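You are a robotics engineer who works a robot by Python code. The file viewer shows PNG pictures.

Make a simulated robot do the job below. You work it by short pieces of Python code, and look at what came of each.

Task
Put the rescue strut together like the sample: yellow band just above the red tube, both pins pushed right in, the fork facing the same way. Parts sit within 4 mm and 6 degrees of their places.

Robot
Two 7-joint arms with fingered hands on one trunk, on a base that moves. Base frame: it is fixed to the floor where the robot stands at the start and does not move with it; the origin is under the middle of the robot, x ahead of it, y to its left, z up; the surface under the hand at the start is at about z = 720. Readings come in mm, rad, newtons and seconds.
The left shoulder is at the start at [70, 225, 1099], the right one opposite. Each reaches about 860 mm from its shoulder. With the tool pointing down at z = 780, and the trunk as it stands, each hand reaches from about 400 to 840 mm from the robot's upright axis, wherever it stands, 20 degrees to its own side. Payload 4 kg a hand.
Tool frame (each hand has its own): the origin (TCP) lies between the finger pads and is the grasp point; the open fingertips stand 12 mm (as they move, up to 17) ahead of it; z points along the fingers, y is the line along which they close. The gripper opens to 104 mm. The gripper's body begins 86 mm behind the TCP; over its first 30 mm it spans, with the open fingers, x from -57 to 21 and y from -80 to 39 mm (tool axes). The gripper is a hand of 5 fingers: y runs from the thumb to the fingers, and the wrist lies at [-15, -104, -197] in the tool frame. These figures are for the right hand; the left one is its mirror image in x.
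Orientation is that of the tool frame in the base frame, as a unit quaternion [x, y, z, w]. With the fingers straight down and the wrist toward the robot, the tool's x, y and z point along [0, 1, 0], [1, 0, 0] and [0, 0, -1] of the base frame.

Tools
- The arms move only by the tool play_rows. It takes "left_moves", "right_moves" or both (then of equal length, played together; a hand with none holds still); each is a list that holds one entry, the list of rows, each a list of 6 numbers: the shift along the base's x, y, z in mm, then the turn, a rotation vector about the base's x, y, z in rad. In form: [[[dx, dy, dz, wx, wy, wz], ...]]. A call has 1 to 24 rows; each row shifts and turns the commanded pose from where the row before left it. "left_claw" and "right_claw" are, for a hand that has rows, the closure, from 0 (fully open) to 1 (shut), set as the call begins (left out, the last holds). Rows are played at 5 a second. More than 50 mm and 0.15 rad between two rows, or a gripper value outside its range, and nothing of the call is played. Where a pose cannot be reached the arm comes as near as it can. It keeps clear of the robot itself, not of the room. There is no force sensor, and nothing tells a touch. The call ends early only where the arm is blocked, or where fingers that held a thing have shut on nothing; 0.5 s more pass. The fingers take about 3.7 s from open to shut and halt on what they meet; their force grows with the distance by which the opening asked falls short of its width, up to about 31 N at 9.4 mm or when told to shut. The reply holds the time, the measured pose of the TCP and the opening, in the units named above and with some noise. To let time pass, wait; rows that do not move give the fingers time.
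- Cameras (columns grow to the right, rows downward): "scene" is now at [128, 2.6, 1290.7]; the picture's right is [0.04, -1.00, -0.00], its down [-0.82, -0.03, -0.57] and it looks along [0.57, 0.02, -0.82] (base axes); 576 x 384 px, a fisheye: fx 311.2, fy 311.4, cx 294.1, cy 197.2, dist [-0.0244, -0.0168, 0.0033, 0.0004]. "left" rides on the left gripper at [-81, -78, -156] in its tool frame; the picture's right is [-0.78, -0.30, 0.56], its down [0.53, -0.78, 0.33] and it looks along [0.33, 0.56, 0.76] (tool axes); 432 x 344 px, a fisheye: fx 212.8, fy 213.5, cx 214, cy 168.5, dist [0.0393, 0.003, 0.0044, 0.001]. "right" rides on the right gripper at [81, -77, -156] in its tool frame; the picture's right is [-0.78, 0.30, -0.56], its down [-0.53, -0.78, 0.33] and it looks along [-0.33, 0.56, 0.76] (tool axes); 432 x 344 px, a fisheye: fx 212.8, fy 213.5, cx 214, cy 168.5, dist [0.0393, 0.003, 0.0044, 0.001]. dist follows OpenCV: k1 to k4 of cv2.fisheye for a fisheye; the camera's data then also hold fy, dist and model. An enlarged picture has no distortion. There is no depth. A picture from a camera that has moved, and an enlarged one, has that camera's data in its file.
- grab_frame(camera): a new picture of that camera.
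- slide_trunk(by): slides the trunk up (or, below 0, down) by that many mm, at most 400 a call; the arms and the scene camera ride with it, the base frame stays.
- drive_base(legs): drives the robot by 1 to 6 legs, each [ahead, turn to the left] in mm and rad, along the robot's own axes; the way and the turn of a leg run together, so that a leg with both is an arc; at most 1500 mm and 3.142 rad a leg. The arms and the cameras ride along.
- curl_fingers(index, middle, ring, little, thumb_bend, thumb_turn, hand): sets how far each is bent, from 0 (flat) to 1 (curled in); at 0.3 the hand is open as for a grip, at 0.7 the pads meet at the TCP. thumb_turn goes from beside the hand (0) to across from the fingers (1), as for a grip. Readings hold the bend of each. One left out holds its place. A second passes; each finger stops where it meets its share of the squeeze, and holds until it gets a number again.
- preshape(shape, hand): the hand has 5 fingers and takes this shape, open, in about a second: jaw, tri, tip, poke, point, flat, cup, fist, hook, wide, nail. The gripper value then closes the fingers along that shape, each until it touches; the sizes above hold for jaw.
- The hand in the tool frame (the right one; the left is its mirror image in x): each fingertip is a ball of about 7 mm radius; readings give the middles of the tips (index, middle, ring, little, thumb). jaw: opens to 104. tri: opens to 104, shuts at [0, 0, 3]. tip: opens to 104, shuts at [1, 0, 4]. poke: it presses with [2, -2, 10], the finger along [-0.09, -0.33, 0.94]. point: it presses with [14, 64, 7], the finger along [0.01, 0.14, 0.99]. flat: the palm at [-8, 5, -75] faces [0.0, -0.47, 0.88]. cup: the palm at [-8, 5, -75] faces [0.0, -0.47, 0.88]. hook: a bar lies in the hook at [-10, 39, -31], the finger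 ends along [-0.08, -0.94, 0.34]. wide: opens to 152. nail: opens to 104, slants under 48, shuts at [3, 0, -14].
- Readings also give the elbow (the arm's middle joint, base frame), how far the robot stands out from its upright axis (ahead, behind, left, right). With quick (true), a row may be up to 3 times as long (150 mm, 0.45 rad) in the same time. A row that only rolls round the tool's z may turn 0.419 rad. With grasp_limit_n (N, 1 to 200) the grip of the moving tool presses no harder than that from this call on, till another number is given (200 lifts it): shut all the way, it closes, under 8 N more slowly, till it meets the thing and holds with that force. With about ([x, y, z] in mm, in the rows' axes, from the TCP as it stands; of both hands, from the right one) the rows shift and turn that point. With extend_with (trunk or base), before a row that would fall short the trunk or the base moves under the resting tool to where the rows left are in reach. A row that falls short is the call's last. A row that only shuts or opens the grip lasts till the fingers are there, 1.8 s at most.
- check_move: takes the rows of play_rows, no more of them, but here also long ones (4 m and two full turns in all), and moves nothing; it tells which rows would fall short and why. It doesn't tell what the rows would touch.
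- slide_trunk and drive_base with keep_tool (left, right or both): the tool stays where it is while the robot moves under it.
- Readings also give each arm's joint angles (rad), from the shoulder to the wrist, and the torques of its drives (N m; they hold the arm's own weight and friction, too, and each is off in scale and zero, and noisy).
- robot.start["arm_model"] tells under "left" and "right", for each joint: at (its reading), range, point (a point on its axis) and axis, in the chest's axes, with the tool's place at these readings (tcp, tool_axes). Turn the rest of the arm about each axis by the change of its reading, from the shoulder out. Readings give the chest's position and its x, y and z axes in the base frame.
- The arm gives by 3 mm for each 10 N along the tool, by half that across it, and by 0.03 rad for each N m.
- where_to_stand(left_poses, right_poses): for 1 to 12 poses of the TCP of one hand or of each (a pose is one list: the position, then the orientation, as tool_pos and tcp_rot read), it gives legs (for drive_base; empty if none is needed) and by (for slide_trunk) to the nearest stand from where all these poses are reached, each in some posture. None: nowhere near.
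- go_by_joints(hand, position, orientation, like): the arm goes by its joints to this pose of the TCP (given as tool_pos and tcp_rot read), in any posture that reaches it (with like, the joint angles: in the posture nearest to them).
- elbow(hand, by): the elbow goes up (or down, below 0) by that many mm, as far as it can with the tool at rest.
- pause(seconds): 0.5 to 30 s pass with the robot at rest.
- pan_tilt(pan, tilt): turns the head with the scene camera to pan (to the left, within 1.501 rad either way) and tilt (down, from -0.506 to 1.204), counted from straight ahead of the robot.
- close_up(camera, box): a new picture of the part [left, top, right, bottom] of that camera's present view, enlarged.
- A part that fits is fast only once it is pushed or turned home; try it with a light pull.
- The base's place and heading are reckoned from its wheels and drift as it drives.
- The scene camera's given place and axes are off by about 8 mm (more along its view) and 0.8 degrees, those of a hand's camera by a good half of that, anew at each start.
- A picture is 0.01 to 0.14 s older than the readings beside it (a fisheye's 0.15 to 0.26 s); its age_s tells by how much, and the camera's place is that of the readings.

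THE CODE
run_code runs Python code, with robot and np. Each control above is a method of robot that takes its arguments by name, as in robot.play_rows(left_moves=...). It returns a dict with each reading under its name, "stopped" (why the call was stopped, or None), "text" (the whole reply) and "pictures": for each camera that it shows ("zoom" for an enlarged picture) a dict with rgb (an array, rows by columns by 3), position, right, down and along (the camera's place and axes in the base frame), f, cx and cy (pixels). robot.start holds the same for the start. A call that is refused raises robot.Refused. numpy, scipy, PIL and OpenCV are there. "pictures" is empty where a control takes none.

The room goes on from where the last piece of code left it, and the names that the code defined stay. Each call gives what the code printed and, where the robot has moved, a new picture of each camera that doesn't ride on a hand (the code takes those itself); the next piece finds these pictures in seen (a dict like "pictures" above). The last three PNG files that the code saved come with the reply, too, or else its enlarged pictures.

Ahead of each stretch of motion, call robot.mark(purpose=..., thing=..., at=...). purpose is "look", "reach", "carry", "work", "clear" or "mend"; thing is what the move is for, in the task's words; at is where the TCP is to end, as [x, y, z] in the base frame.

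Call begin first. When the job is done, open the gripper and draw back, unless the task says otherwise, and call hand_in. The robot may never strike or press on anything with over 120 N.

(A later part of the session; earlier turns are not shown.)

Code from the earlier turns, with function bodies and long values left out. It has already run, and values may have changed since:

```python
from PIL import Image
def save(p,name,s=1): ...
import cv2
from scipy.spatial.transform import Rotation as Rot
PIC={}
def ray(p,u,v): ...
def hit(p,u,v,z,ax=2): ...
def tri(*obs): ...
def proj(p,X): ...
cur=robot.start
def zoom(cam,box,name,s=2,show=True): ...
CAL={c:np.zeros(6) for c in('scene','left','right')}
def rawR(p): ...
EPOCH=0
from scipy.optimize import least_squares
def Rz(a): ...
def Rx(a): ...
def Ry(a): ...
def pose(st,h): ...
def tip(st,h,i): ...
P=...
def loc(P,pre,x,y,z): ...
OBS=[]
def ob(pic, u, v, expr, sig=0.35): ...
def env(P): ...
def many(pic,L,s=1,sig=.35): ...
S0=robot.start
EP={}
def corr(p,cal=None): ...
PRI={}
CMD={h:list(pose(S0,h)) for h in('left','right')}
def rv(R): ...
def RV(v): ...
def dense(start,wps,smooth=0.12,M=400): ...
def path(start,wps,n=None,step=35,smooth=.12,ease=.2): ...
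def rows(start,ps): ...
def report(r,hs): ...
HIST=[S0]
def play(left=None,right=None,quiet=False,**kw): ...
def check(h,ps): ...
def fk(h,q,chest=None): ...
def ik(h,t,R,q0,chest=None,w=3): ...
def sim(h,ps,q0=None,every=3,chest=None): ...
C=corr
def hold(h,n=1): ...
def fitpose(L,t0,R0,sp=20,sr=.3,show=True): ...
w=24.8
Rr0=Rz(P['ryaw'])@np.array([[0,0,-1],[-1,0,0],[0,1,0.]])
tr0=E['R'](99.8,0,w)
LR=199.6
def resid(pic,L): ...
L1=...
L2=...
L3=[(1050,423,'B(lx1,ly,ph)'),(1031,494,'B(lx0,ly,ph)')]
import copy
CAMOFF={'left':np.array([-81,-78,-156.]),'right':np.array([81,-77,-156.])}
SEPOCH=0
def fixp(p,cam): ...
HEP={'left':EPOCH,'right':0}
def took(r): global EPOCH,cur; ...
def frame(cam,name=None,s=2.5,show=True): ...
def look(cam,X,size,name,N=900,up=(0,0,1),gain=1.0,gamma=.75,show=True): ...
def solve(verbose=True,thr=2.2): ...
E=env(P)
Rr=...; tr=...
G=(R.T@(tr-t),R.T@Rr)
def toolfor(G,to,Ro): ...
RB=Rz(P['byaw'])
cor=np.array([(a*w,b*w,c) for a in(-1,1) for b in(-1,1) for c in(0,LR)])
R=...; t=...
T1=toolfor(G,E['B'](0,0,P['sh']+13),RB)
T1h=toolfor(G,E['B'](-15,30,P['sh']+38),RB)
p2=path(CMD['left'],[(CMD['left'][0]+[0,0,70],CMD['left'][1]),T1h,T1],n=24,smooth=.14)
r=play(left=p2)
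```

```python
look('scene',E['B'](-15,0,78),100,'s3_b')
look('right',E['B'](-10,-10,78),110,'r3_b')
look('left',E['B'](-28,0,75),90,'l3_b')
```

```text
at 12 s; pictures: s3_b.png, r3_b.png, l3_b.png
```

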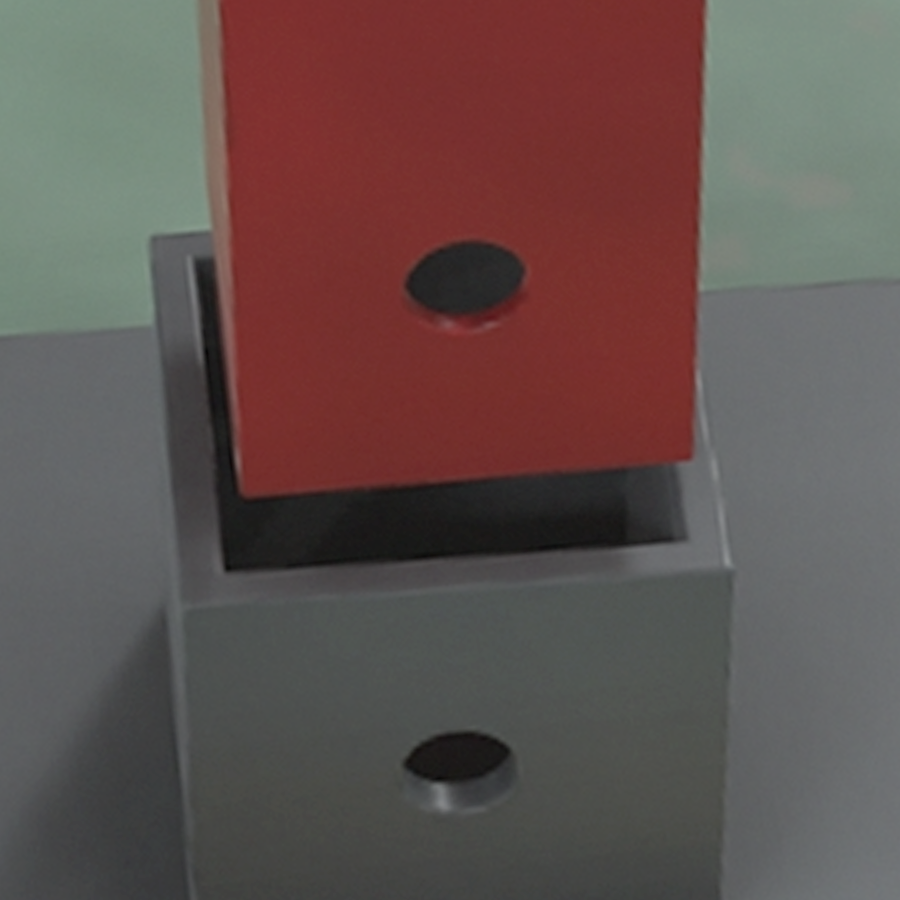

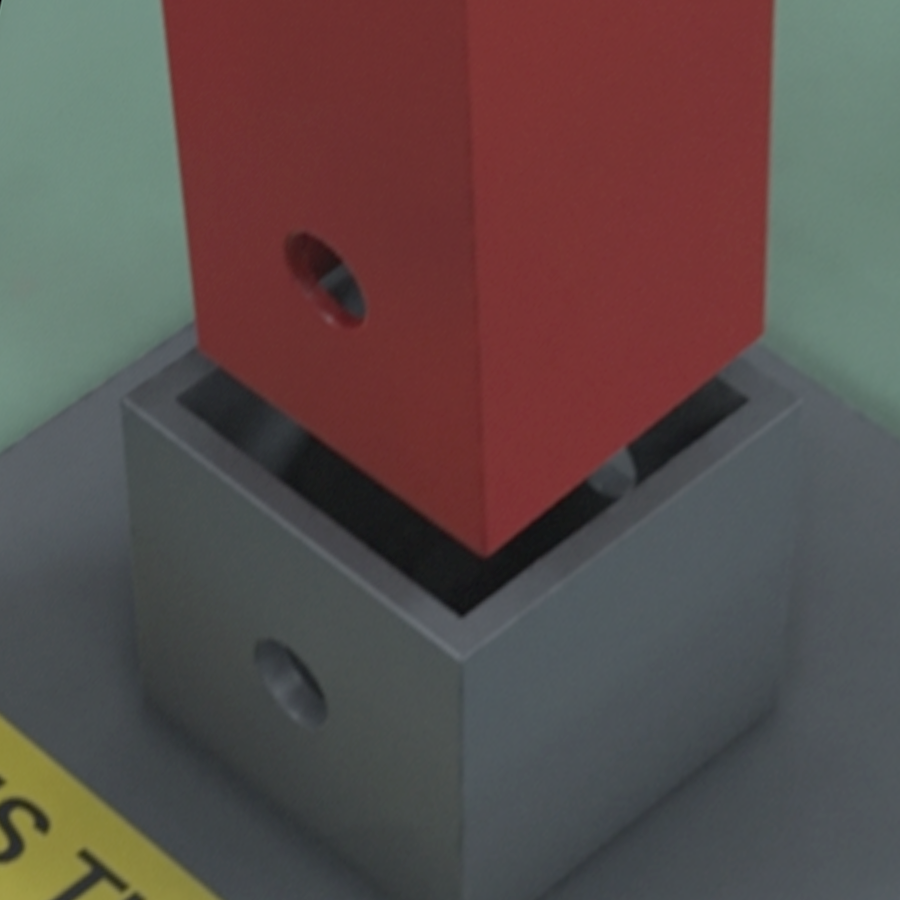

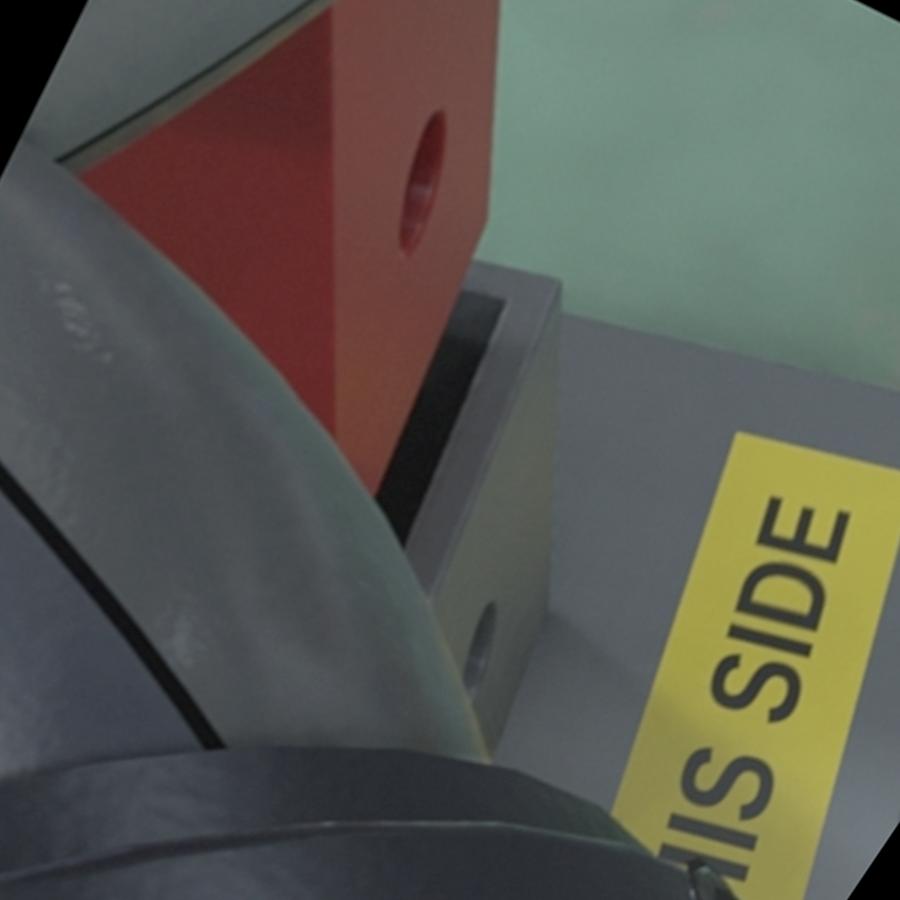

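```python
def anchor(pic,L,also=()):
    E=env(P); PIC[pic].pop('shift',None); rs=[]
    for u,v,e in L:
        X=eval(e,E) if isinstance(e,str) else np.array(e); o,d=ray(C(pic),u,v); w_=X-o; rs.append(w_-d*(w_@d))
    rs=np.array(rs); m=rs.mean(0); print(pic,'shift',m,'spread',np.linalg.norm(rs-m,axis=1).round(2))
    for n in (pic,)+tuple(also): PIC[n]['shift']=m
def C(p):
    q=corr(p); q['position']=q['position']+q.get('shift',0); return q
Ls=[(224,572,'B(-si,si,sh)'),(688,540,'B(-si,-si,sh)'),(192,256,'B(si,si,sh)'),(184,606,'B(-so,so,sh)'),(735,568,'B(-so,-so,sh)'),(459.5,772,'B(-so,0,hh)')]
Lr=[(176,399,'B(-si,si,sh)'),(462,618,'B(-si,-si,sh)'),(750,400,'B(si,-si,sh)'),(122,399,'B(-so,so,sh)'),(463,660,'B(-so,-so,sh)'),(291,684,'B(-so,0,hh)')]
Ll=[(505,300,'B(-si,-si,sh)'),(561,280,'B(-so,-so,sh)'),(480,652,'B(-so,0,hh)'),(737,431,'B(lx1,-ly,ph)')]
many('s3_b',Ls,sig=.25);many('r3_b',Lr,sig=.25);many('l3_b',Ll,sig=.25);solve(False);E=env(P);RB=Rz(P['byaw'])
anchor('s3_b',Ls,['s3_a']);anchor('r3_b',Lr,['r3_a']);anchor('l3_b',Ll[:3],['l3_a'])
w=24.9
t,R=pose(cur,'left')
tr,Rr=fitpose([('s3_b',241,498,(-w,w,0)),('s3_b',693,461,(-w,-w,0)),('s3_b',466,285,(-w,0,29.8)),
('r3_b',198,347,(-w,w,0)),('r3_b',485,560,(-w,-w,0)),('r3_b',764,335,(w,-w,0)),('r3_b',326,280,(-w,0,29.8)),
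('l3_b',488,221,(-w,-w,0)),('l3_b',423,183,(-w,0,29.8)),
('s3_a',421,93,(w,w,LR)),('s3_a',649,79,(w,-w,LR)),('s3_a',680,204,(-w,-w,LR)),('s3_a',435,218,(-w,w,LR)),('s3_a',558.5,330,(-w,0,LR-29.8)),
('r3_a',381,162,(-w,w,LR)),('r3_a',540,86,(w,w,LR)),('r3_a',700,152,(w,-w,LR)),('r3_a',542,240,(-w,-w,LR)),('r3_a',464,320,(-w,0,LR-29.8)),
('l3_a',408,172,(w,w,LR)),('l3_a',641,177,(-w,w,LR)),('l3_a',714,176,(-w,-w,LR)),('l3_a',669,328,(-w,0,LR-29.8))],t+R@G[0],R@G[1])
print('rel',RB.T@(tr-E['B'](0,0,P['sh'])),rv(Rr@RB.T))
G=(R.T@(tr-t),R.T@Rr); print(G)
Tb=toolfor(G,E['B'](0,0,P['ph']),RB)
sim('left',path(CMD['left'],[Tb],n=4))
```

```text
rms 0.7047303549087398
('r_base2', 274.75, 282.25, 'B(-so,-so,ph)') [ 0.235 -0.738]
('s3_b', 192.0, 256.0, 'B(si,si,sh)') [-0.403 -0.43 ]
('l3_b', 480.0, 652.0, 'B(-so,0,hh)') [0.705 0.195]
s3_b shift [-0.075 -0.207 -0.065] spread [0.07 0.21 0.38 0.21 0.2  0.12]
r3_b shift [-0.012  0.006  0.005] spread [0.34 0.13 0.19 0.15 0.14 0.35]
l3_b shift [-0.003  0.091 -0.043] spread [0.37 0.31 0.64]
res mm [0.38 0.19 0.2  0.3  0.39 0.16 0.28 0.15 0.15 0.46 0.24 0.63 0.7  0.53 0.7  0.49 0.3  0.48 0.12 0.62 0.87 0.77 0.88] sd [0.132 0.132 0.086 0.001 0.001 0.003]
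rel [ 1.523 -1.541 10.494] [-0.012 -0.031  0.007]
(array([120.428,  -3.719,  -0.642]), array([[ 0.005,  0.007, -1.   ],
       [ 1.   , -0.006,  0.005],
       [-0.006, -1.   , -0.007]]))
0 [ 0.62  0.14 -0.51  1.29  1.63 -0.53  0.38] e0.0 elb [277. 262. 843.] wr [556. 135. 891.]
3 [ 0.57  0.08 -0.44  1.15  1.74 -0.59  0.14] e0.0 elb [266. 242. 832.] wr [558. 137. 839.]
at 12 s; pictures: none, as the robot has not moved
```

```python
def cmdfor(h,T):
    t,R=pose(cur,h); return (CMD[h][0]+T[0]-t,T[1]@R.T@CMD[h][1])
r=play(left=path(CMD['left'],[cmdfor('left',toolfor(G,E['B'](0,0,P['sh']+3),RB))],n=3))
t,R=pose(cur,'left'); print('pred',RB.T@(t+R@G[0]-E['B'](0,0,P['sh'])),rv(R@G[1]@RB.T))
look('scene',E['B'](-15,0,78),100,'s4_b')
look('right',E['B'](-10,-10,78),110,'r4_b')
look('left',E['B'](-28,0,75),90,'l4_b')
```

```text
t 13.4 stopped None chest [1.6, 0.1, 1099.0] base [0.5, 1.0, 0.002]
left [657.6 -63.9 915.3] err [-1.219 -0.087 -0.984] [ 0.005 -0.     0.009] open 34.9 
  q [0.648, 0.164, -0.539, 1.312, 1.567, -0.518, 0.496] elbow [281.1, 267.7, 848.9] 
  tq [18.39, -1.86, 4.82, 8.16, 0.81, 0.87, -0.11]
pred [-0.34  -0.181  3.358] [0.007 0.001 0.009]
at 13 s; pictures: scene, s4_b.png, r4_b.png, l4_b.png
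```

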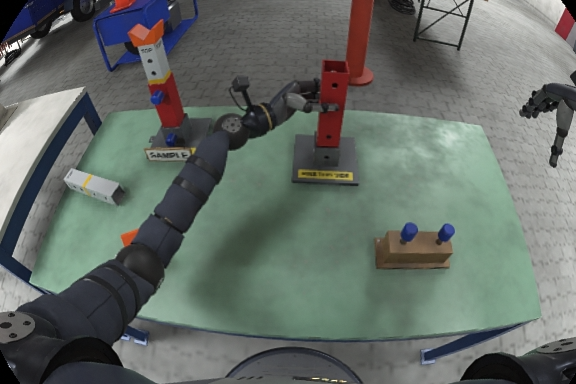

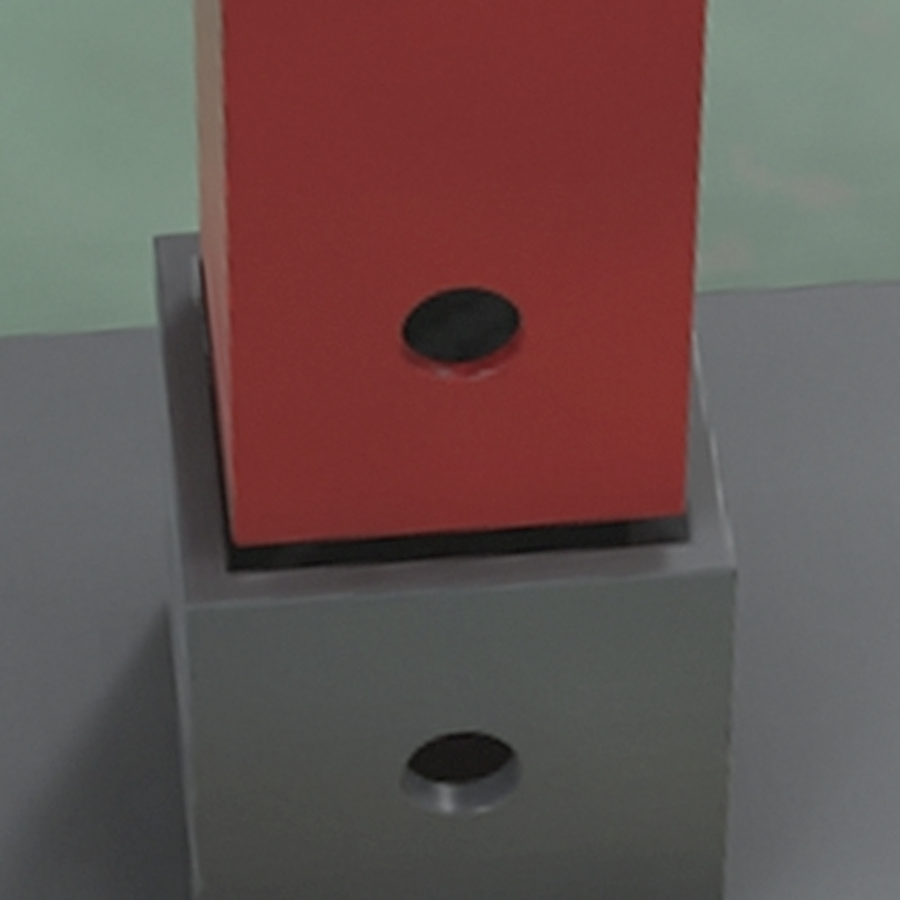

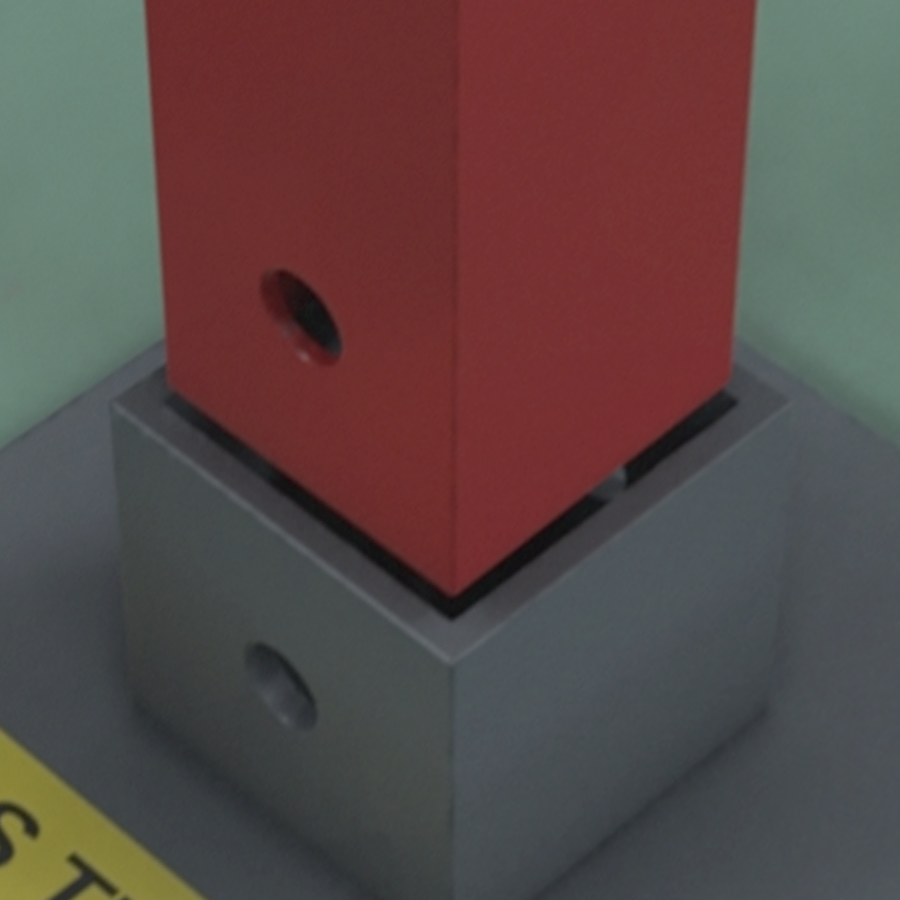

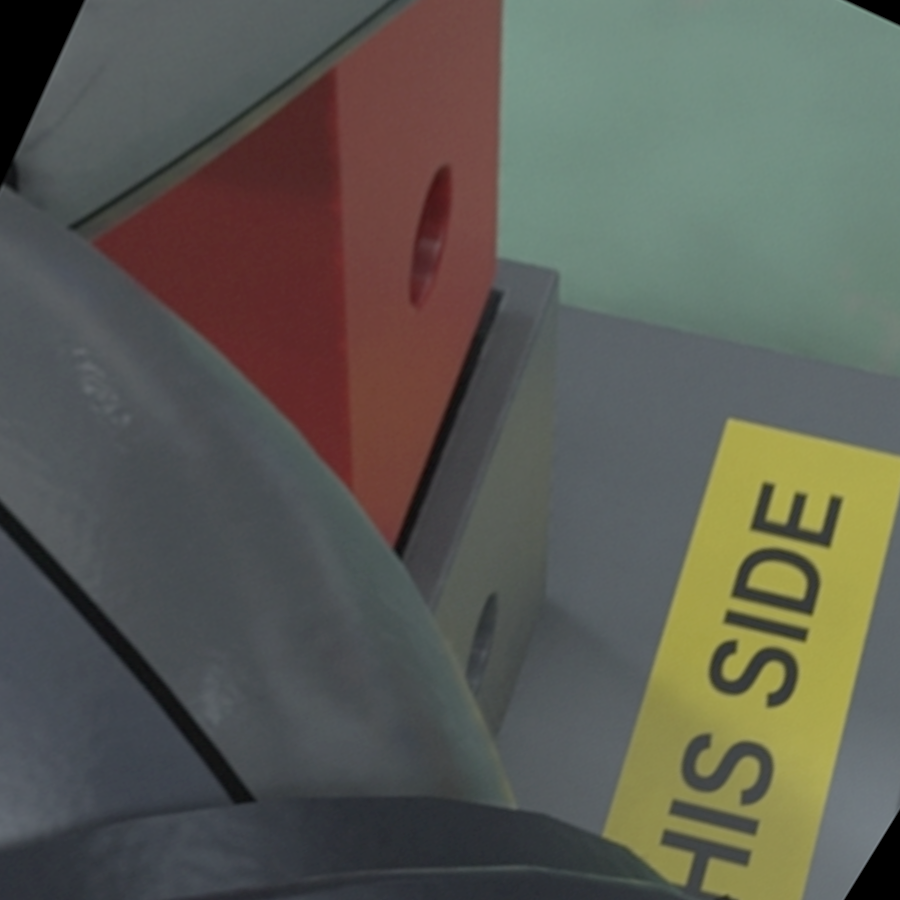

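```python
def shift(h,d,n,w_=(0,0,0)): return path(CMD[h],[(CMD[h][0]+np.array(d,float),RV(w_)@CMD[h][1])],n=n)
r=play(left=shift('left',[0.1,0.1,-10],3,(0,0,-.004)));print(r['left_fingertips'])
look('scene',E['B'](-15,0,78),100,'s4_b',N=600)
look('right',E['B'](-10,-10,78),110,'r4_b',N=600)
```

```text
t 14.3 stopped None chest [1.1, 0.4, 1099.2] base [0.5, 1.0, 0.002]
left [658.2 -62.5 910.3] err [-0.719  1.213  4.016] [ 0.003 -0.002  0.005] open 34.9 
  q [0.637, 0.154, -0.524, 1.293, 1.602, -0.534, 0.436] elbow [277.2, 267.4, 849.0] 
  tq [14.31, -2.28, 3.04, 6.42, 0.38, -0.17, -0.26]
[[-5.3, 26.0, 4.2], [10.8, 25.4, 4.1], [27.0, 26.2, -0.3], [42.5, 25.0, -11.6], [0.2, -32.9, 2.9]]
at 14 s; pictures: scene, s4_b.png, r4_b.png
```

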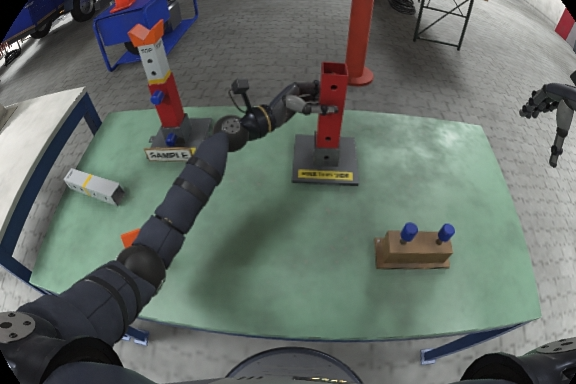

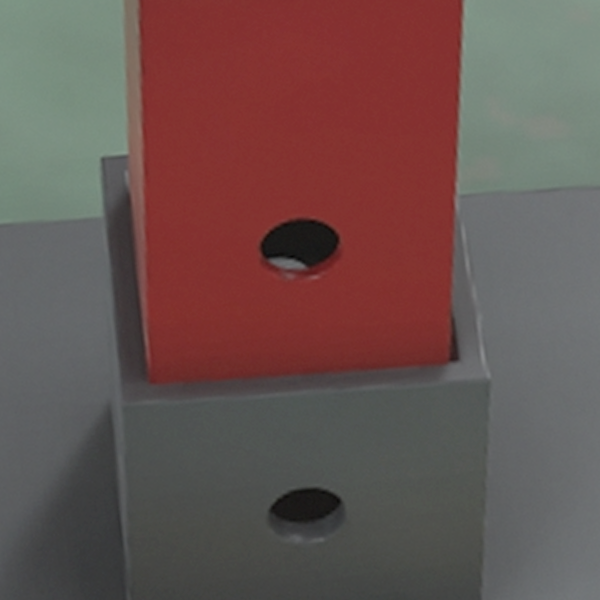

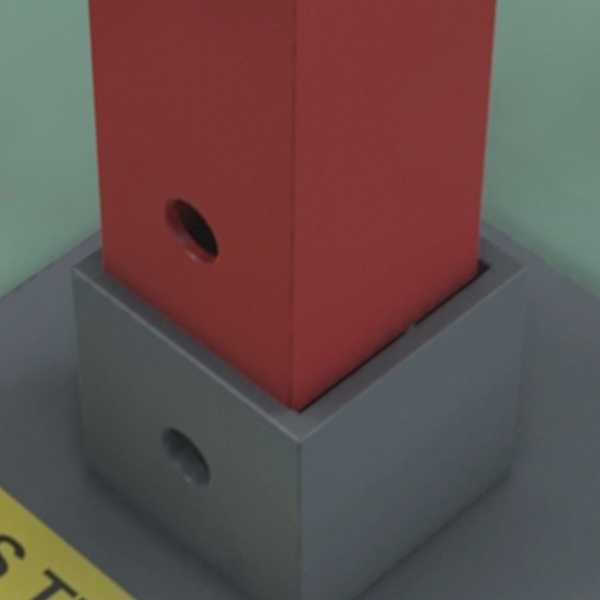

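```python
r=play(left=shift('left',[0,-1.6,2.0],2));print(r['left_fingertips'])
look('scene',E['B'](-15,0,78),100,'s4_b',N=800)
look('right',E['B'](-10,-10,78),110,'r4_b',N=800)
look('left',E['B'](-28,0,75),90,'l4_b',N=800)
```

```text
t 15.0 stopped None chest [1.4, 0.3, 1099.0] base [0.5, 1.0, 0.002]
left [657.4 -63.7 910.2] err [-1.519  1.613  1.916] [ 0.004 -0.001  0.004] open 34.9 
  q [0.639, 0.154, -0.527, 1.293, 1.597, -0.532, 0.443] elbow [277.2, 267.4, 849.0] 
  tq [14.64, -2.01, 2.29, 6.79, 0.35, -0.04, -0.15]
[[-5.3, 26.0, 4.2], [10.8, 25.4, 4.1], [27.0, 26.2, -0.3], [42.5, 25.0, -11.6], [0.2, -32.9, 2.9]]
at 15 s; pictures: scene, s4_b.png, r4_b.png, l4_b.png
```

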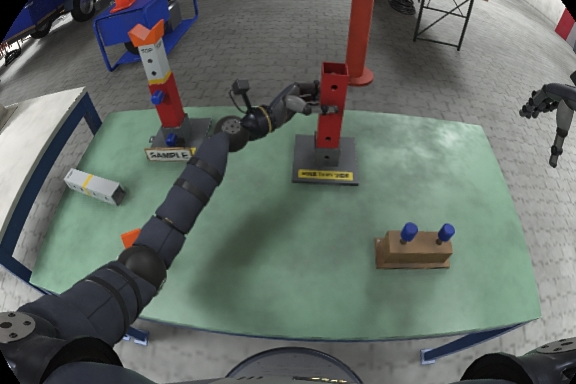

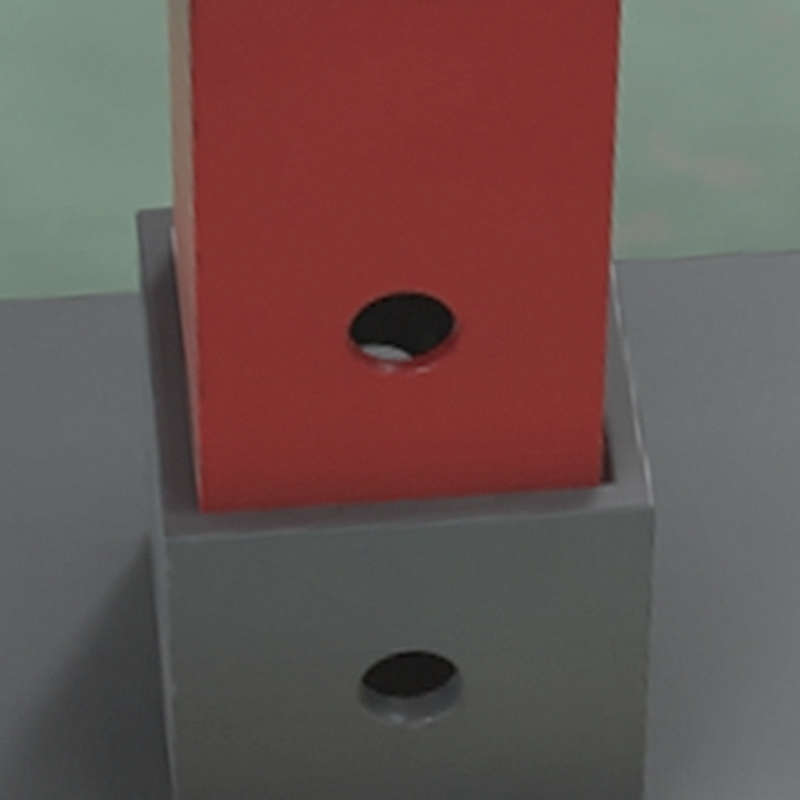

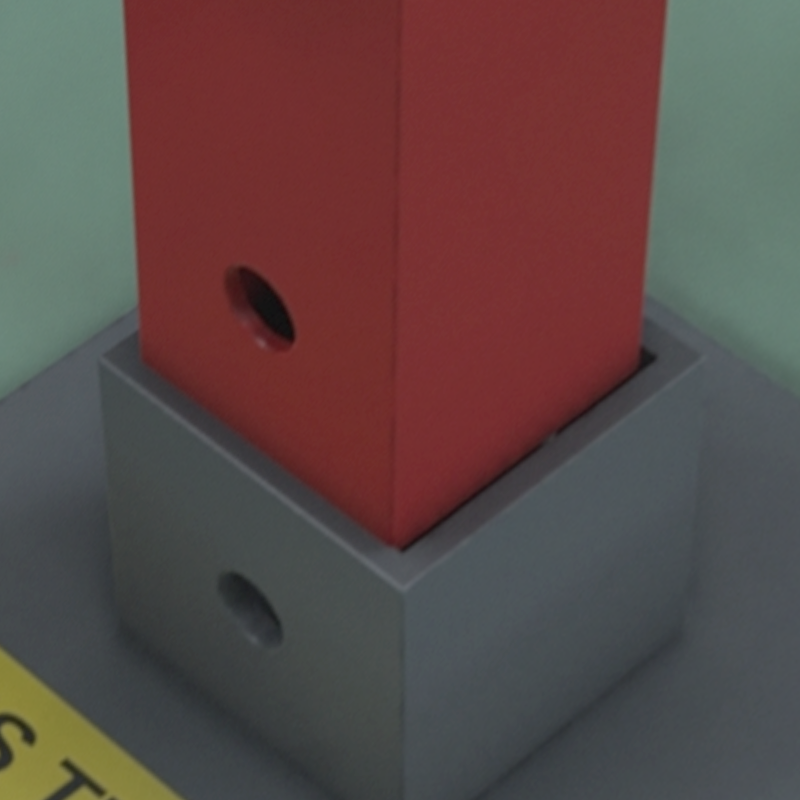

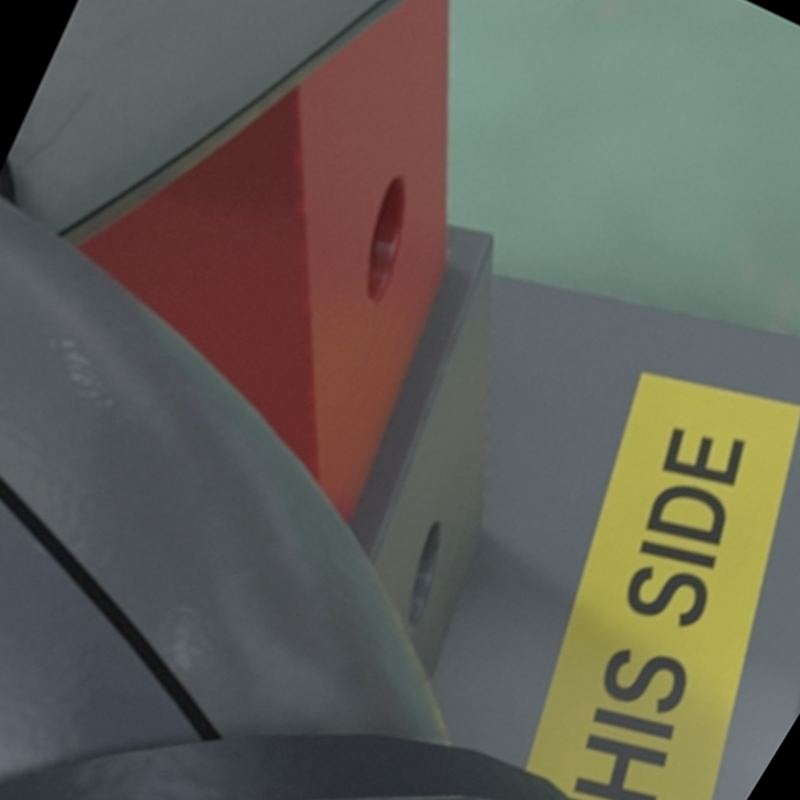

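```python
r=play(left=shift('left',[1.0,0.3,2.5],1));print(r['left_fingertips'])
look('scene',E['B'](-15,0,78),100,'s4_b',N=800)
look('right',E['B'](-10,-10,78),110,'r4_b',N=800)
look('left',E['B'](-28,0,75),90,'l4_b',N=800)
```

```text
t 15.7 stopped None chest [1.4, 0.2, 1099.0] base [0.5, 1.0, 0.002]
left [658.3 -65.3 910.8] err [-1.619 -0.287  0.016] [ 0.006 -0.003  0.002] open 34.9 
  q [0.644, 0.154, -0.529, 1.292, 1.593, -0.534, 0.452] elbow [279.9, 264.7, 848.9] 
  tq [17.75, -2.06, 4.78, 8.21, 0.84, 0.88, -0.05]
[[-5.3, 26.0, 4.2], [10.8, 25.4, 4.1], [27.0, 26.2, -0.3], [42.5, 25.0, -11.6], [0.2, -32.9, 2.9]]
at 16 s; pictures: scene, s4_b.png, r4_b.png, l4_b.png
```

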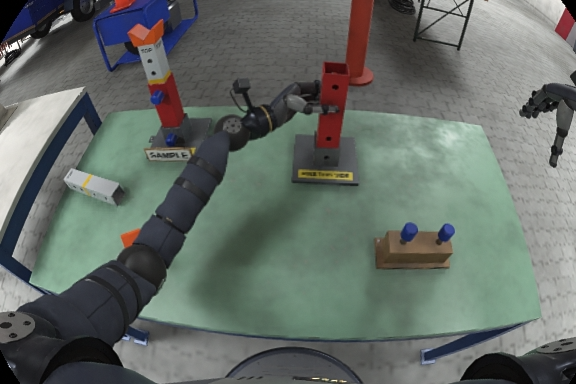

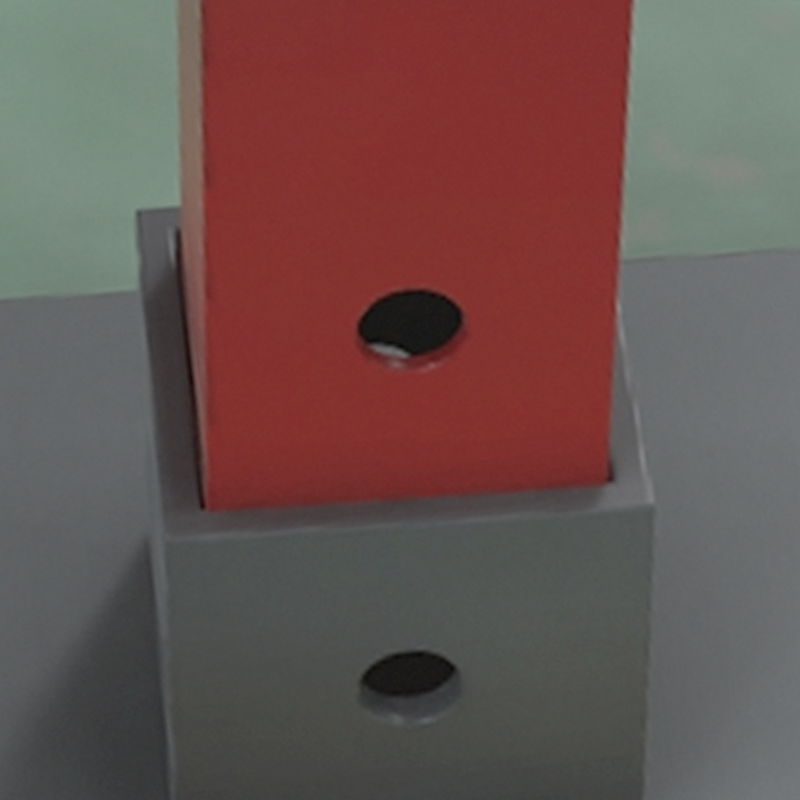

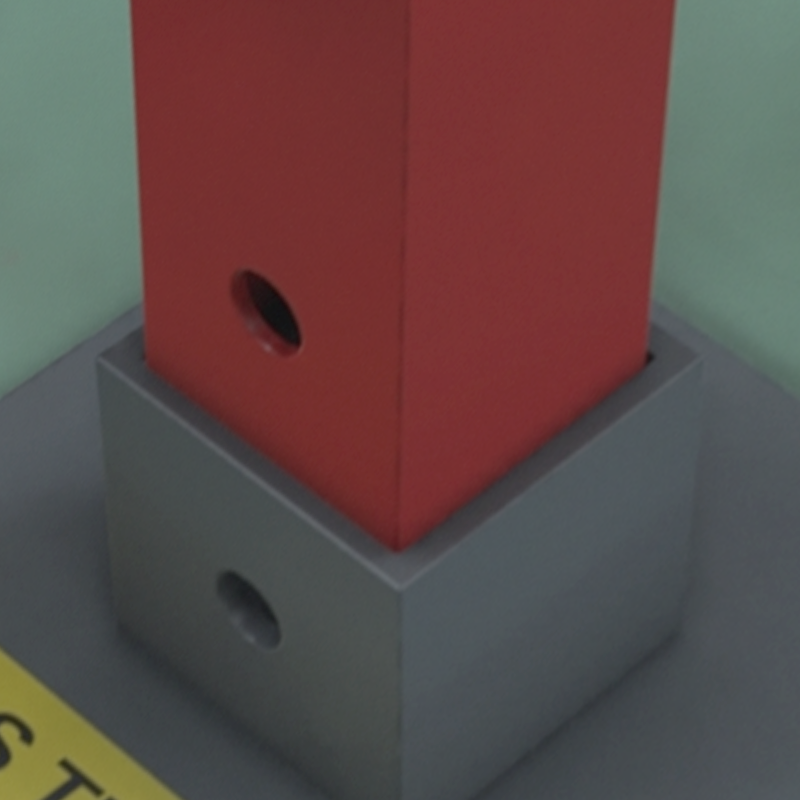

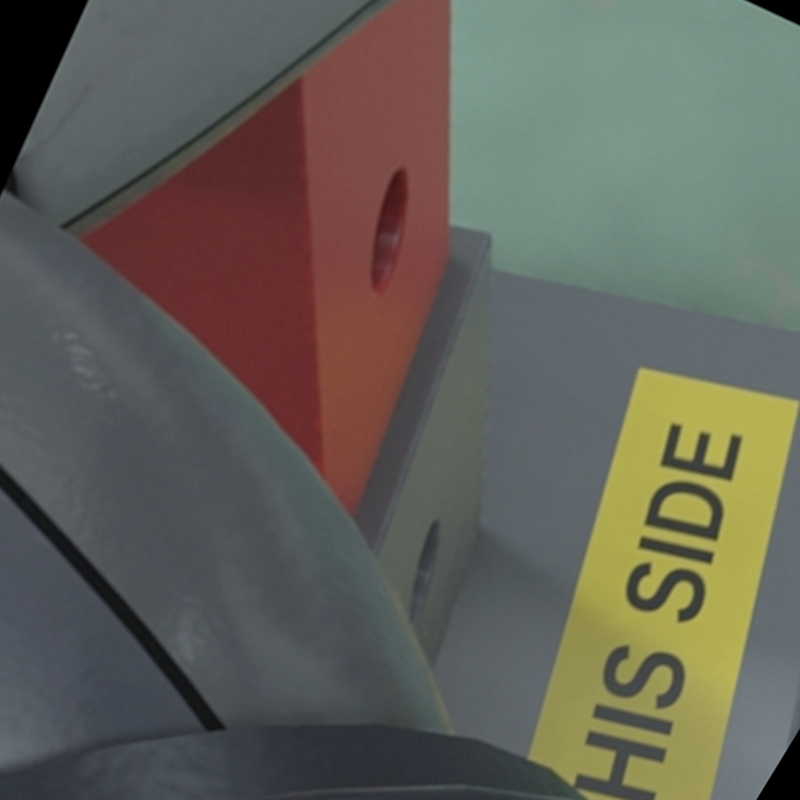

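```python
r=play(left=shift('left',[0.6,-0.2,-7],2));print(r['left_fingertips'])
look('scene',E['B'](-15,0,78),100,'s4_b',N=600)
look('right',E['B'](-10,-10,78),110,'r4_b',N=600)
```

```text
t 16.4 stopped None chest [0.9, 0.5, 1099.2] base [0.5, 1.0, 0.002]
left [659.8 -65.7 909.3] err [-0.719 -0.487  5.516] [ 0.001 -0.006  0.003] open 34.9 
  q [0.642, 0.141, -0.52, 1.274, 1.609, -0.536, 0.419] elbow [281.4, 259.3, 847.2] 
  tq [13.56, -2.44, 2.2, 5.97, 0.13, -0.49, -0.37]
[[-5.3, 26.0, 4.2], [10.8, 25.4, 4.1], [27.0, 26.2, -0.3], [42.5, 25.0, -11.6], [-0.9, -33.1, 2.8]]
at 16 s; pictures: scene, s4_b.png, r4_b.png
```

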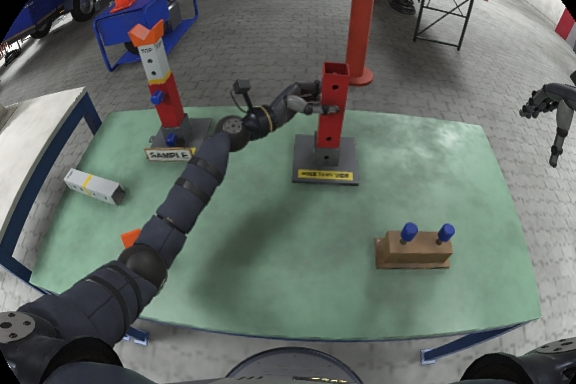

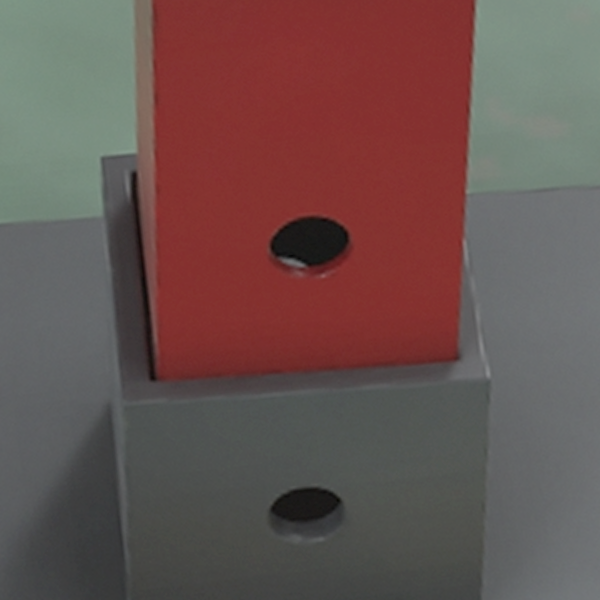

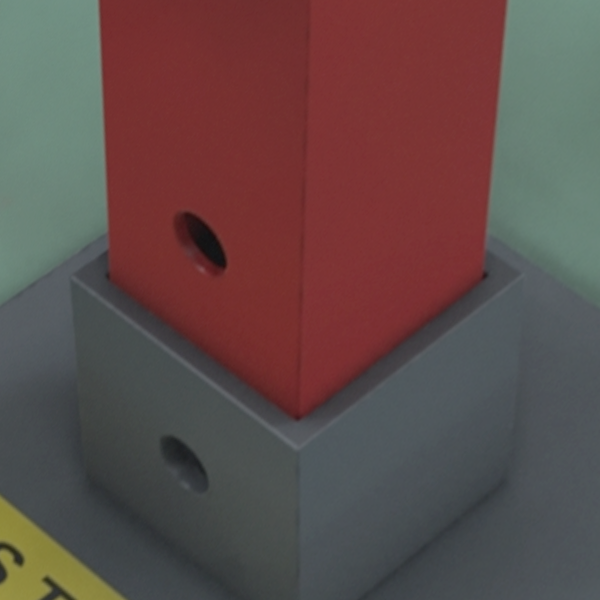

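```python
look('scene',E['B'](-10,0,76),80,'s5_b',N=1100,gamma=.6)
look('right',E['B'](-10,-10,78),95,'r5_b',N=1100,gamma=.6)
look('left',E['B'](-28,0,80),70,'l5_b',N=1100,gamma=.6)
```

```text
at 16 s; pictures: s5_b.png, r5_b.png, l5_b.png
```

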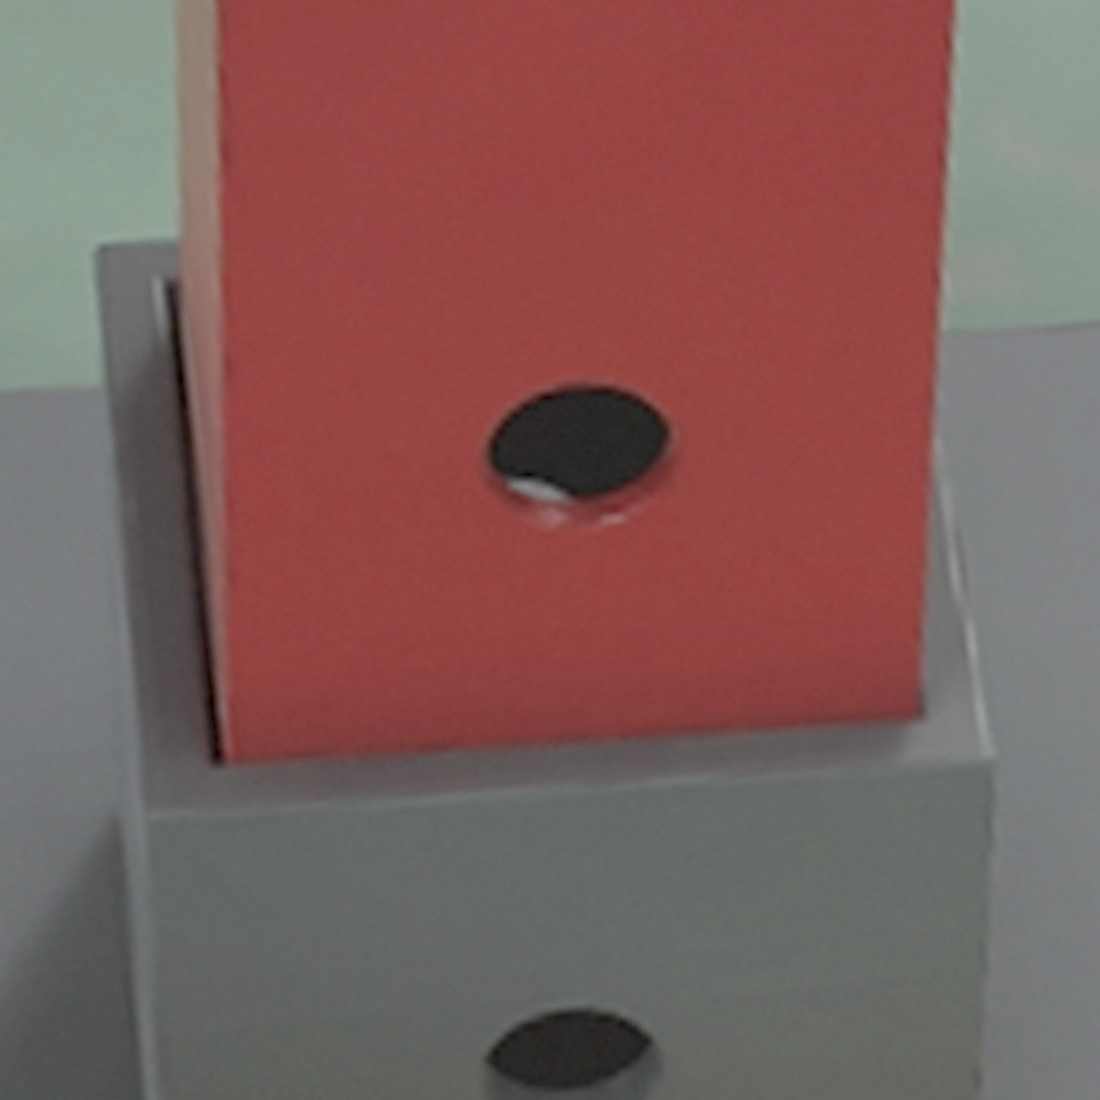

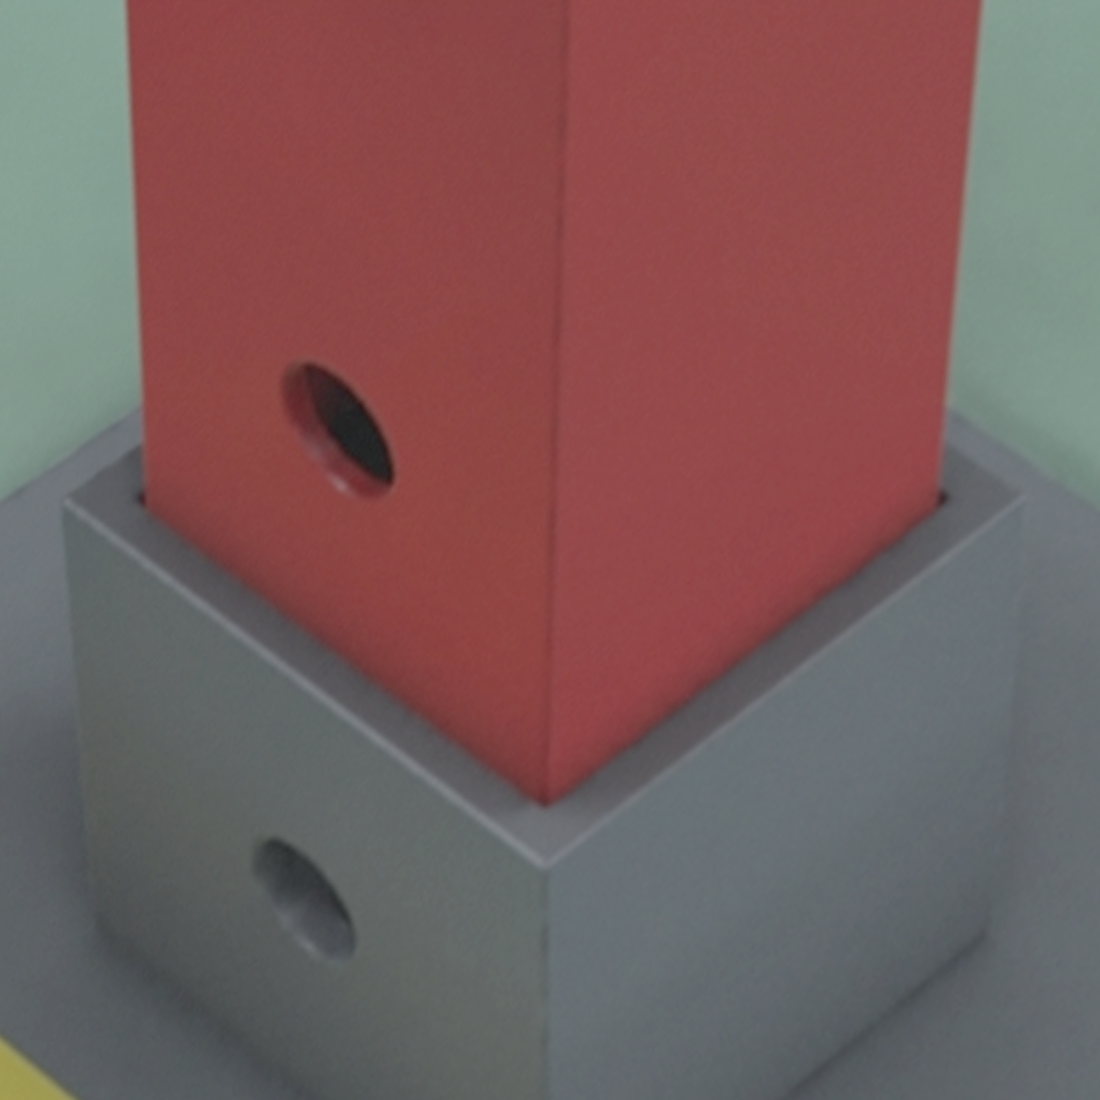

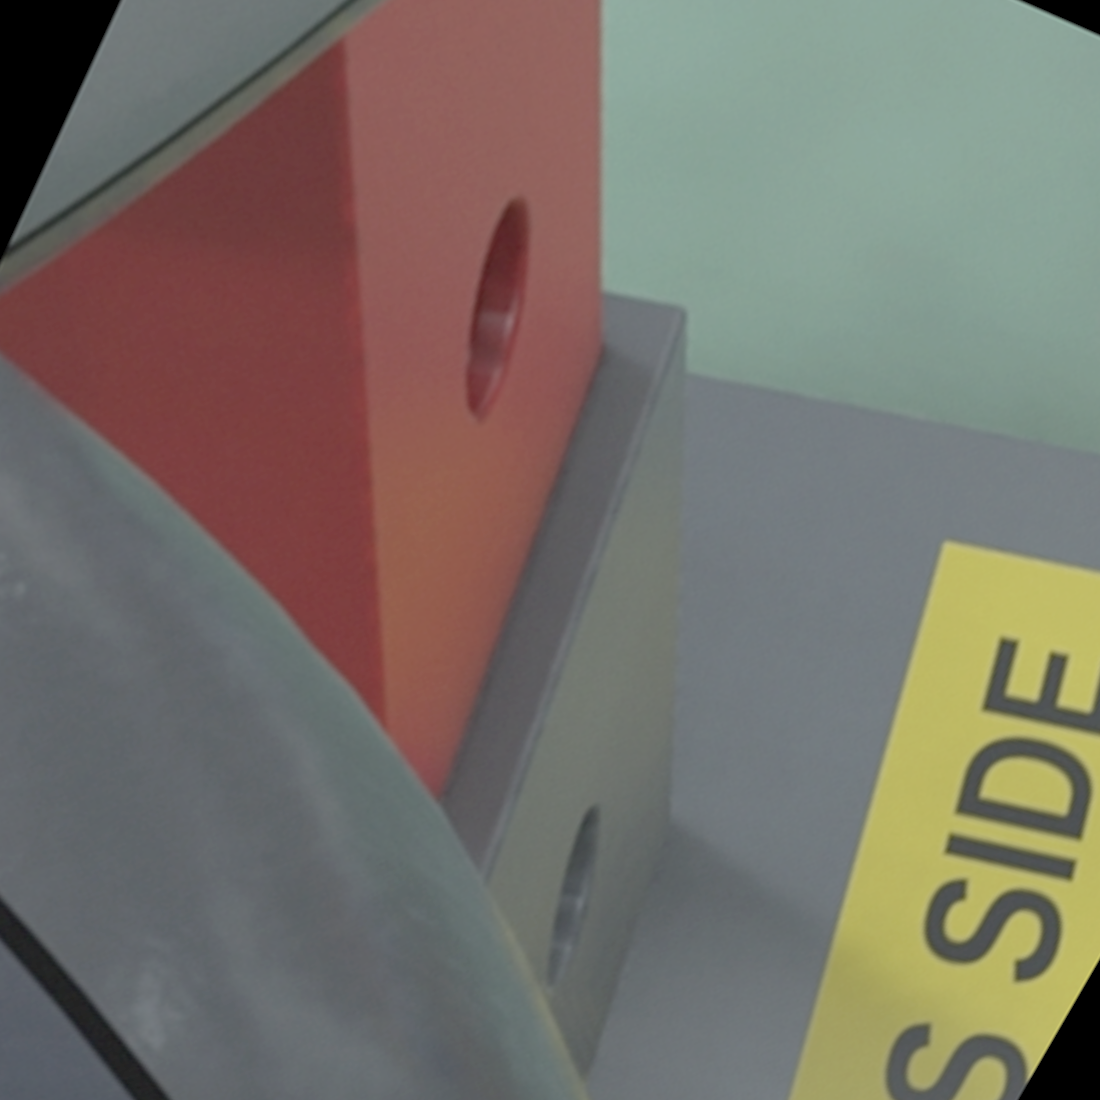

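```python
look('scene',E['B'](0,0,262),100,'s5_a')
look('right',E['B'](0,0,262),100,'r5_a')
look('left',E['B'](0,0,255),110,'l5_a')
```

```text
at 16 s; pictures: s5_a.png, r5_a.png, l5_a.png
```

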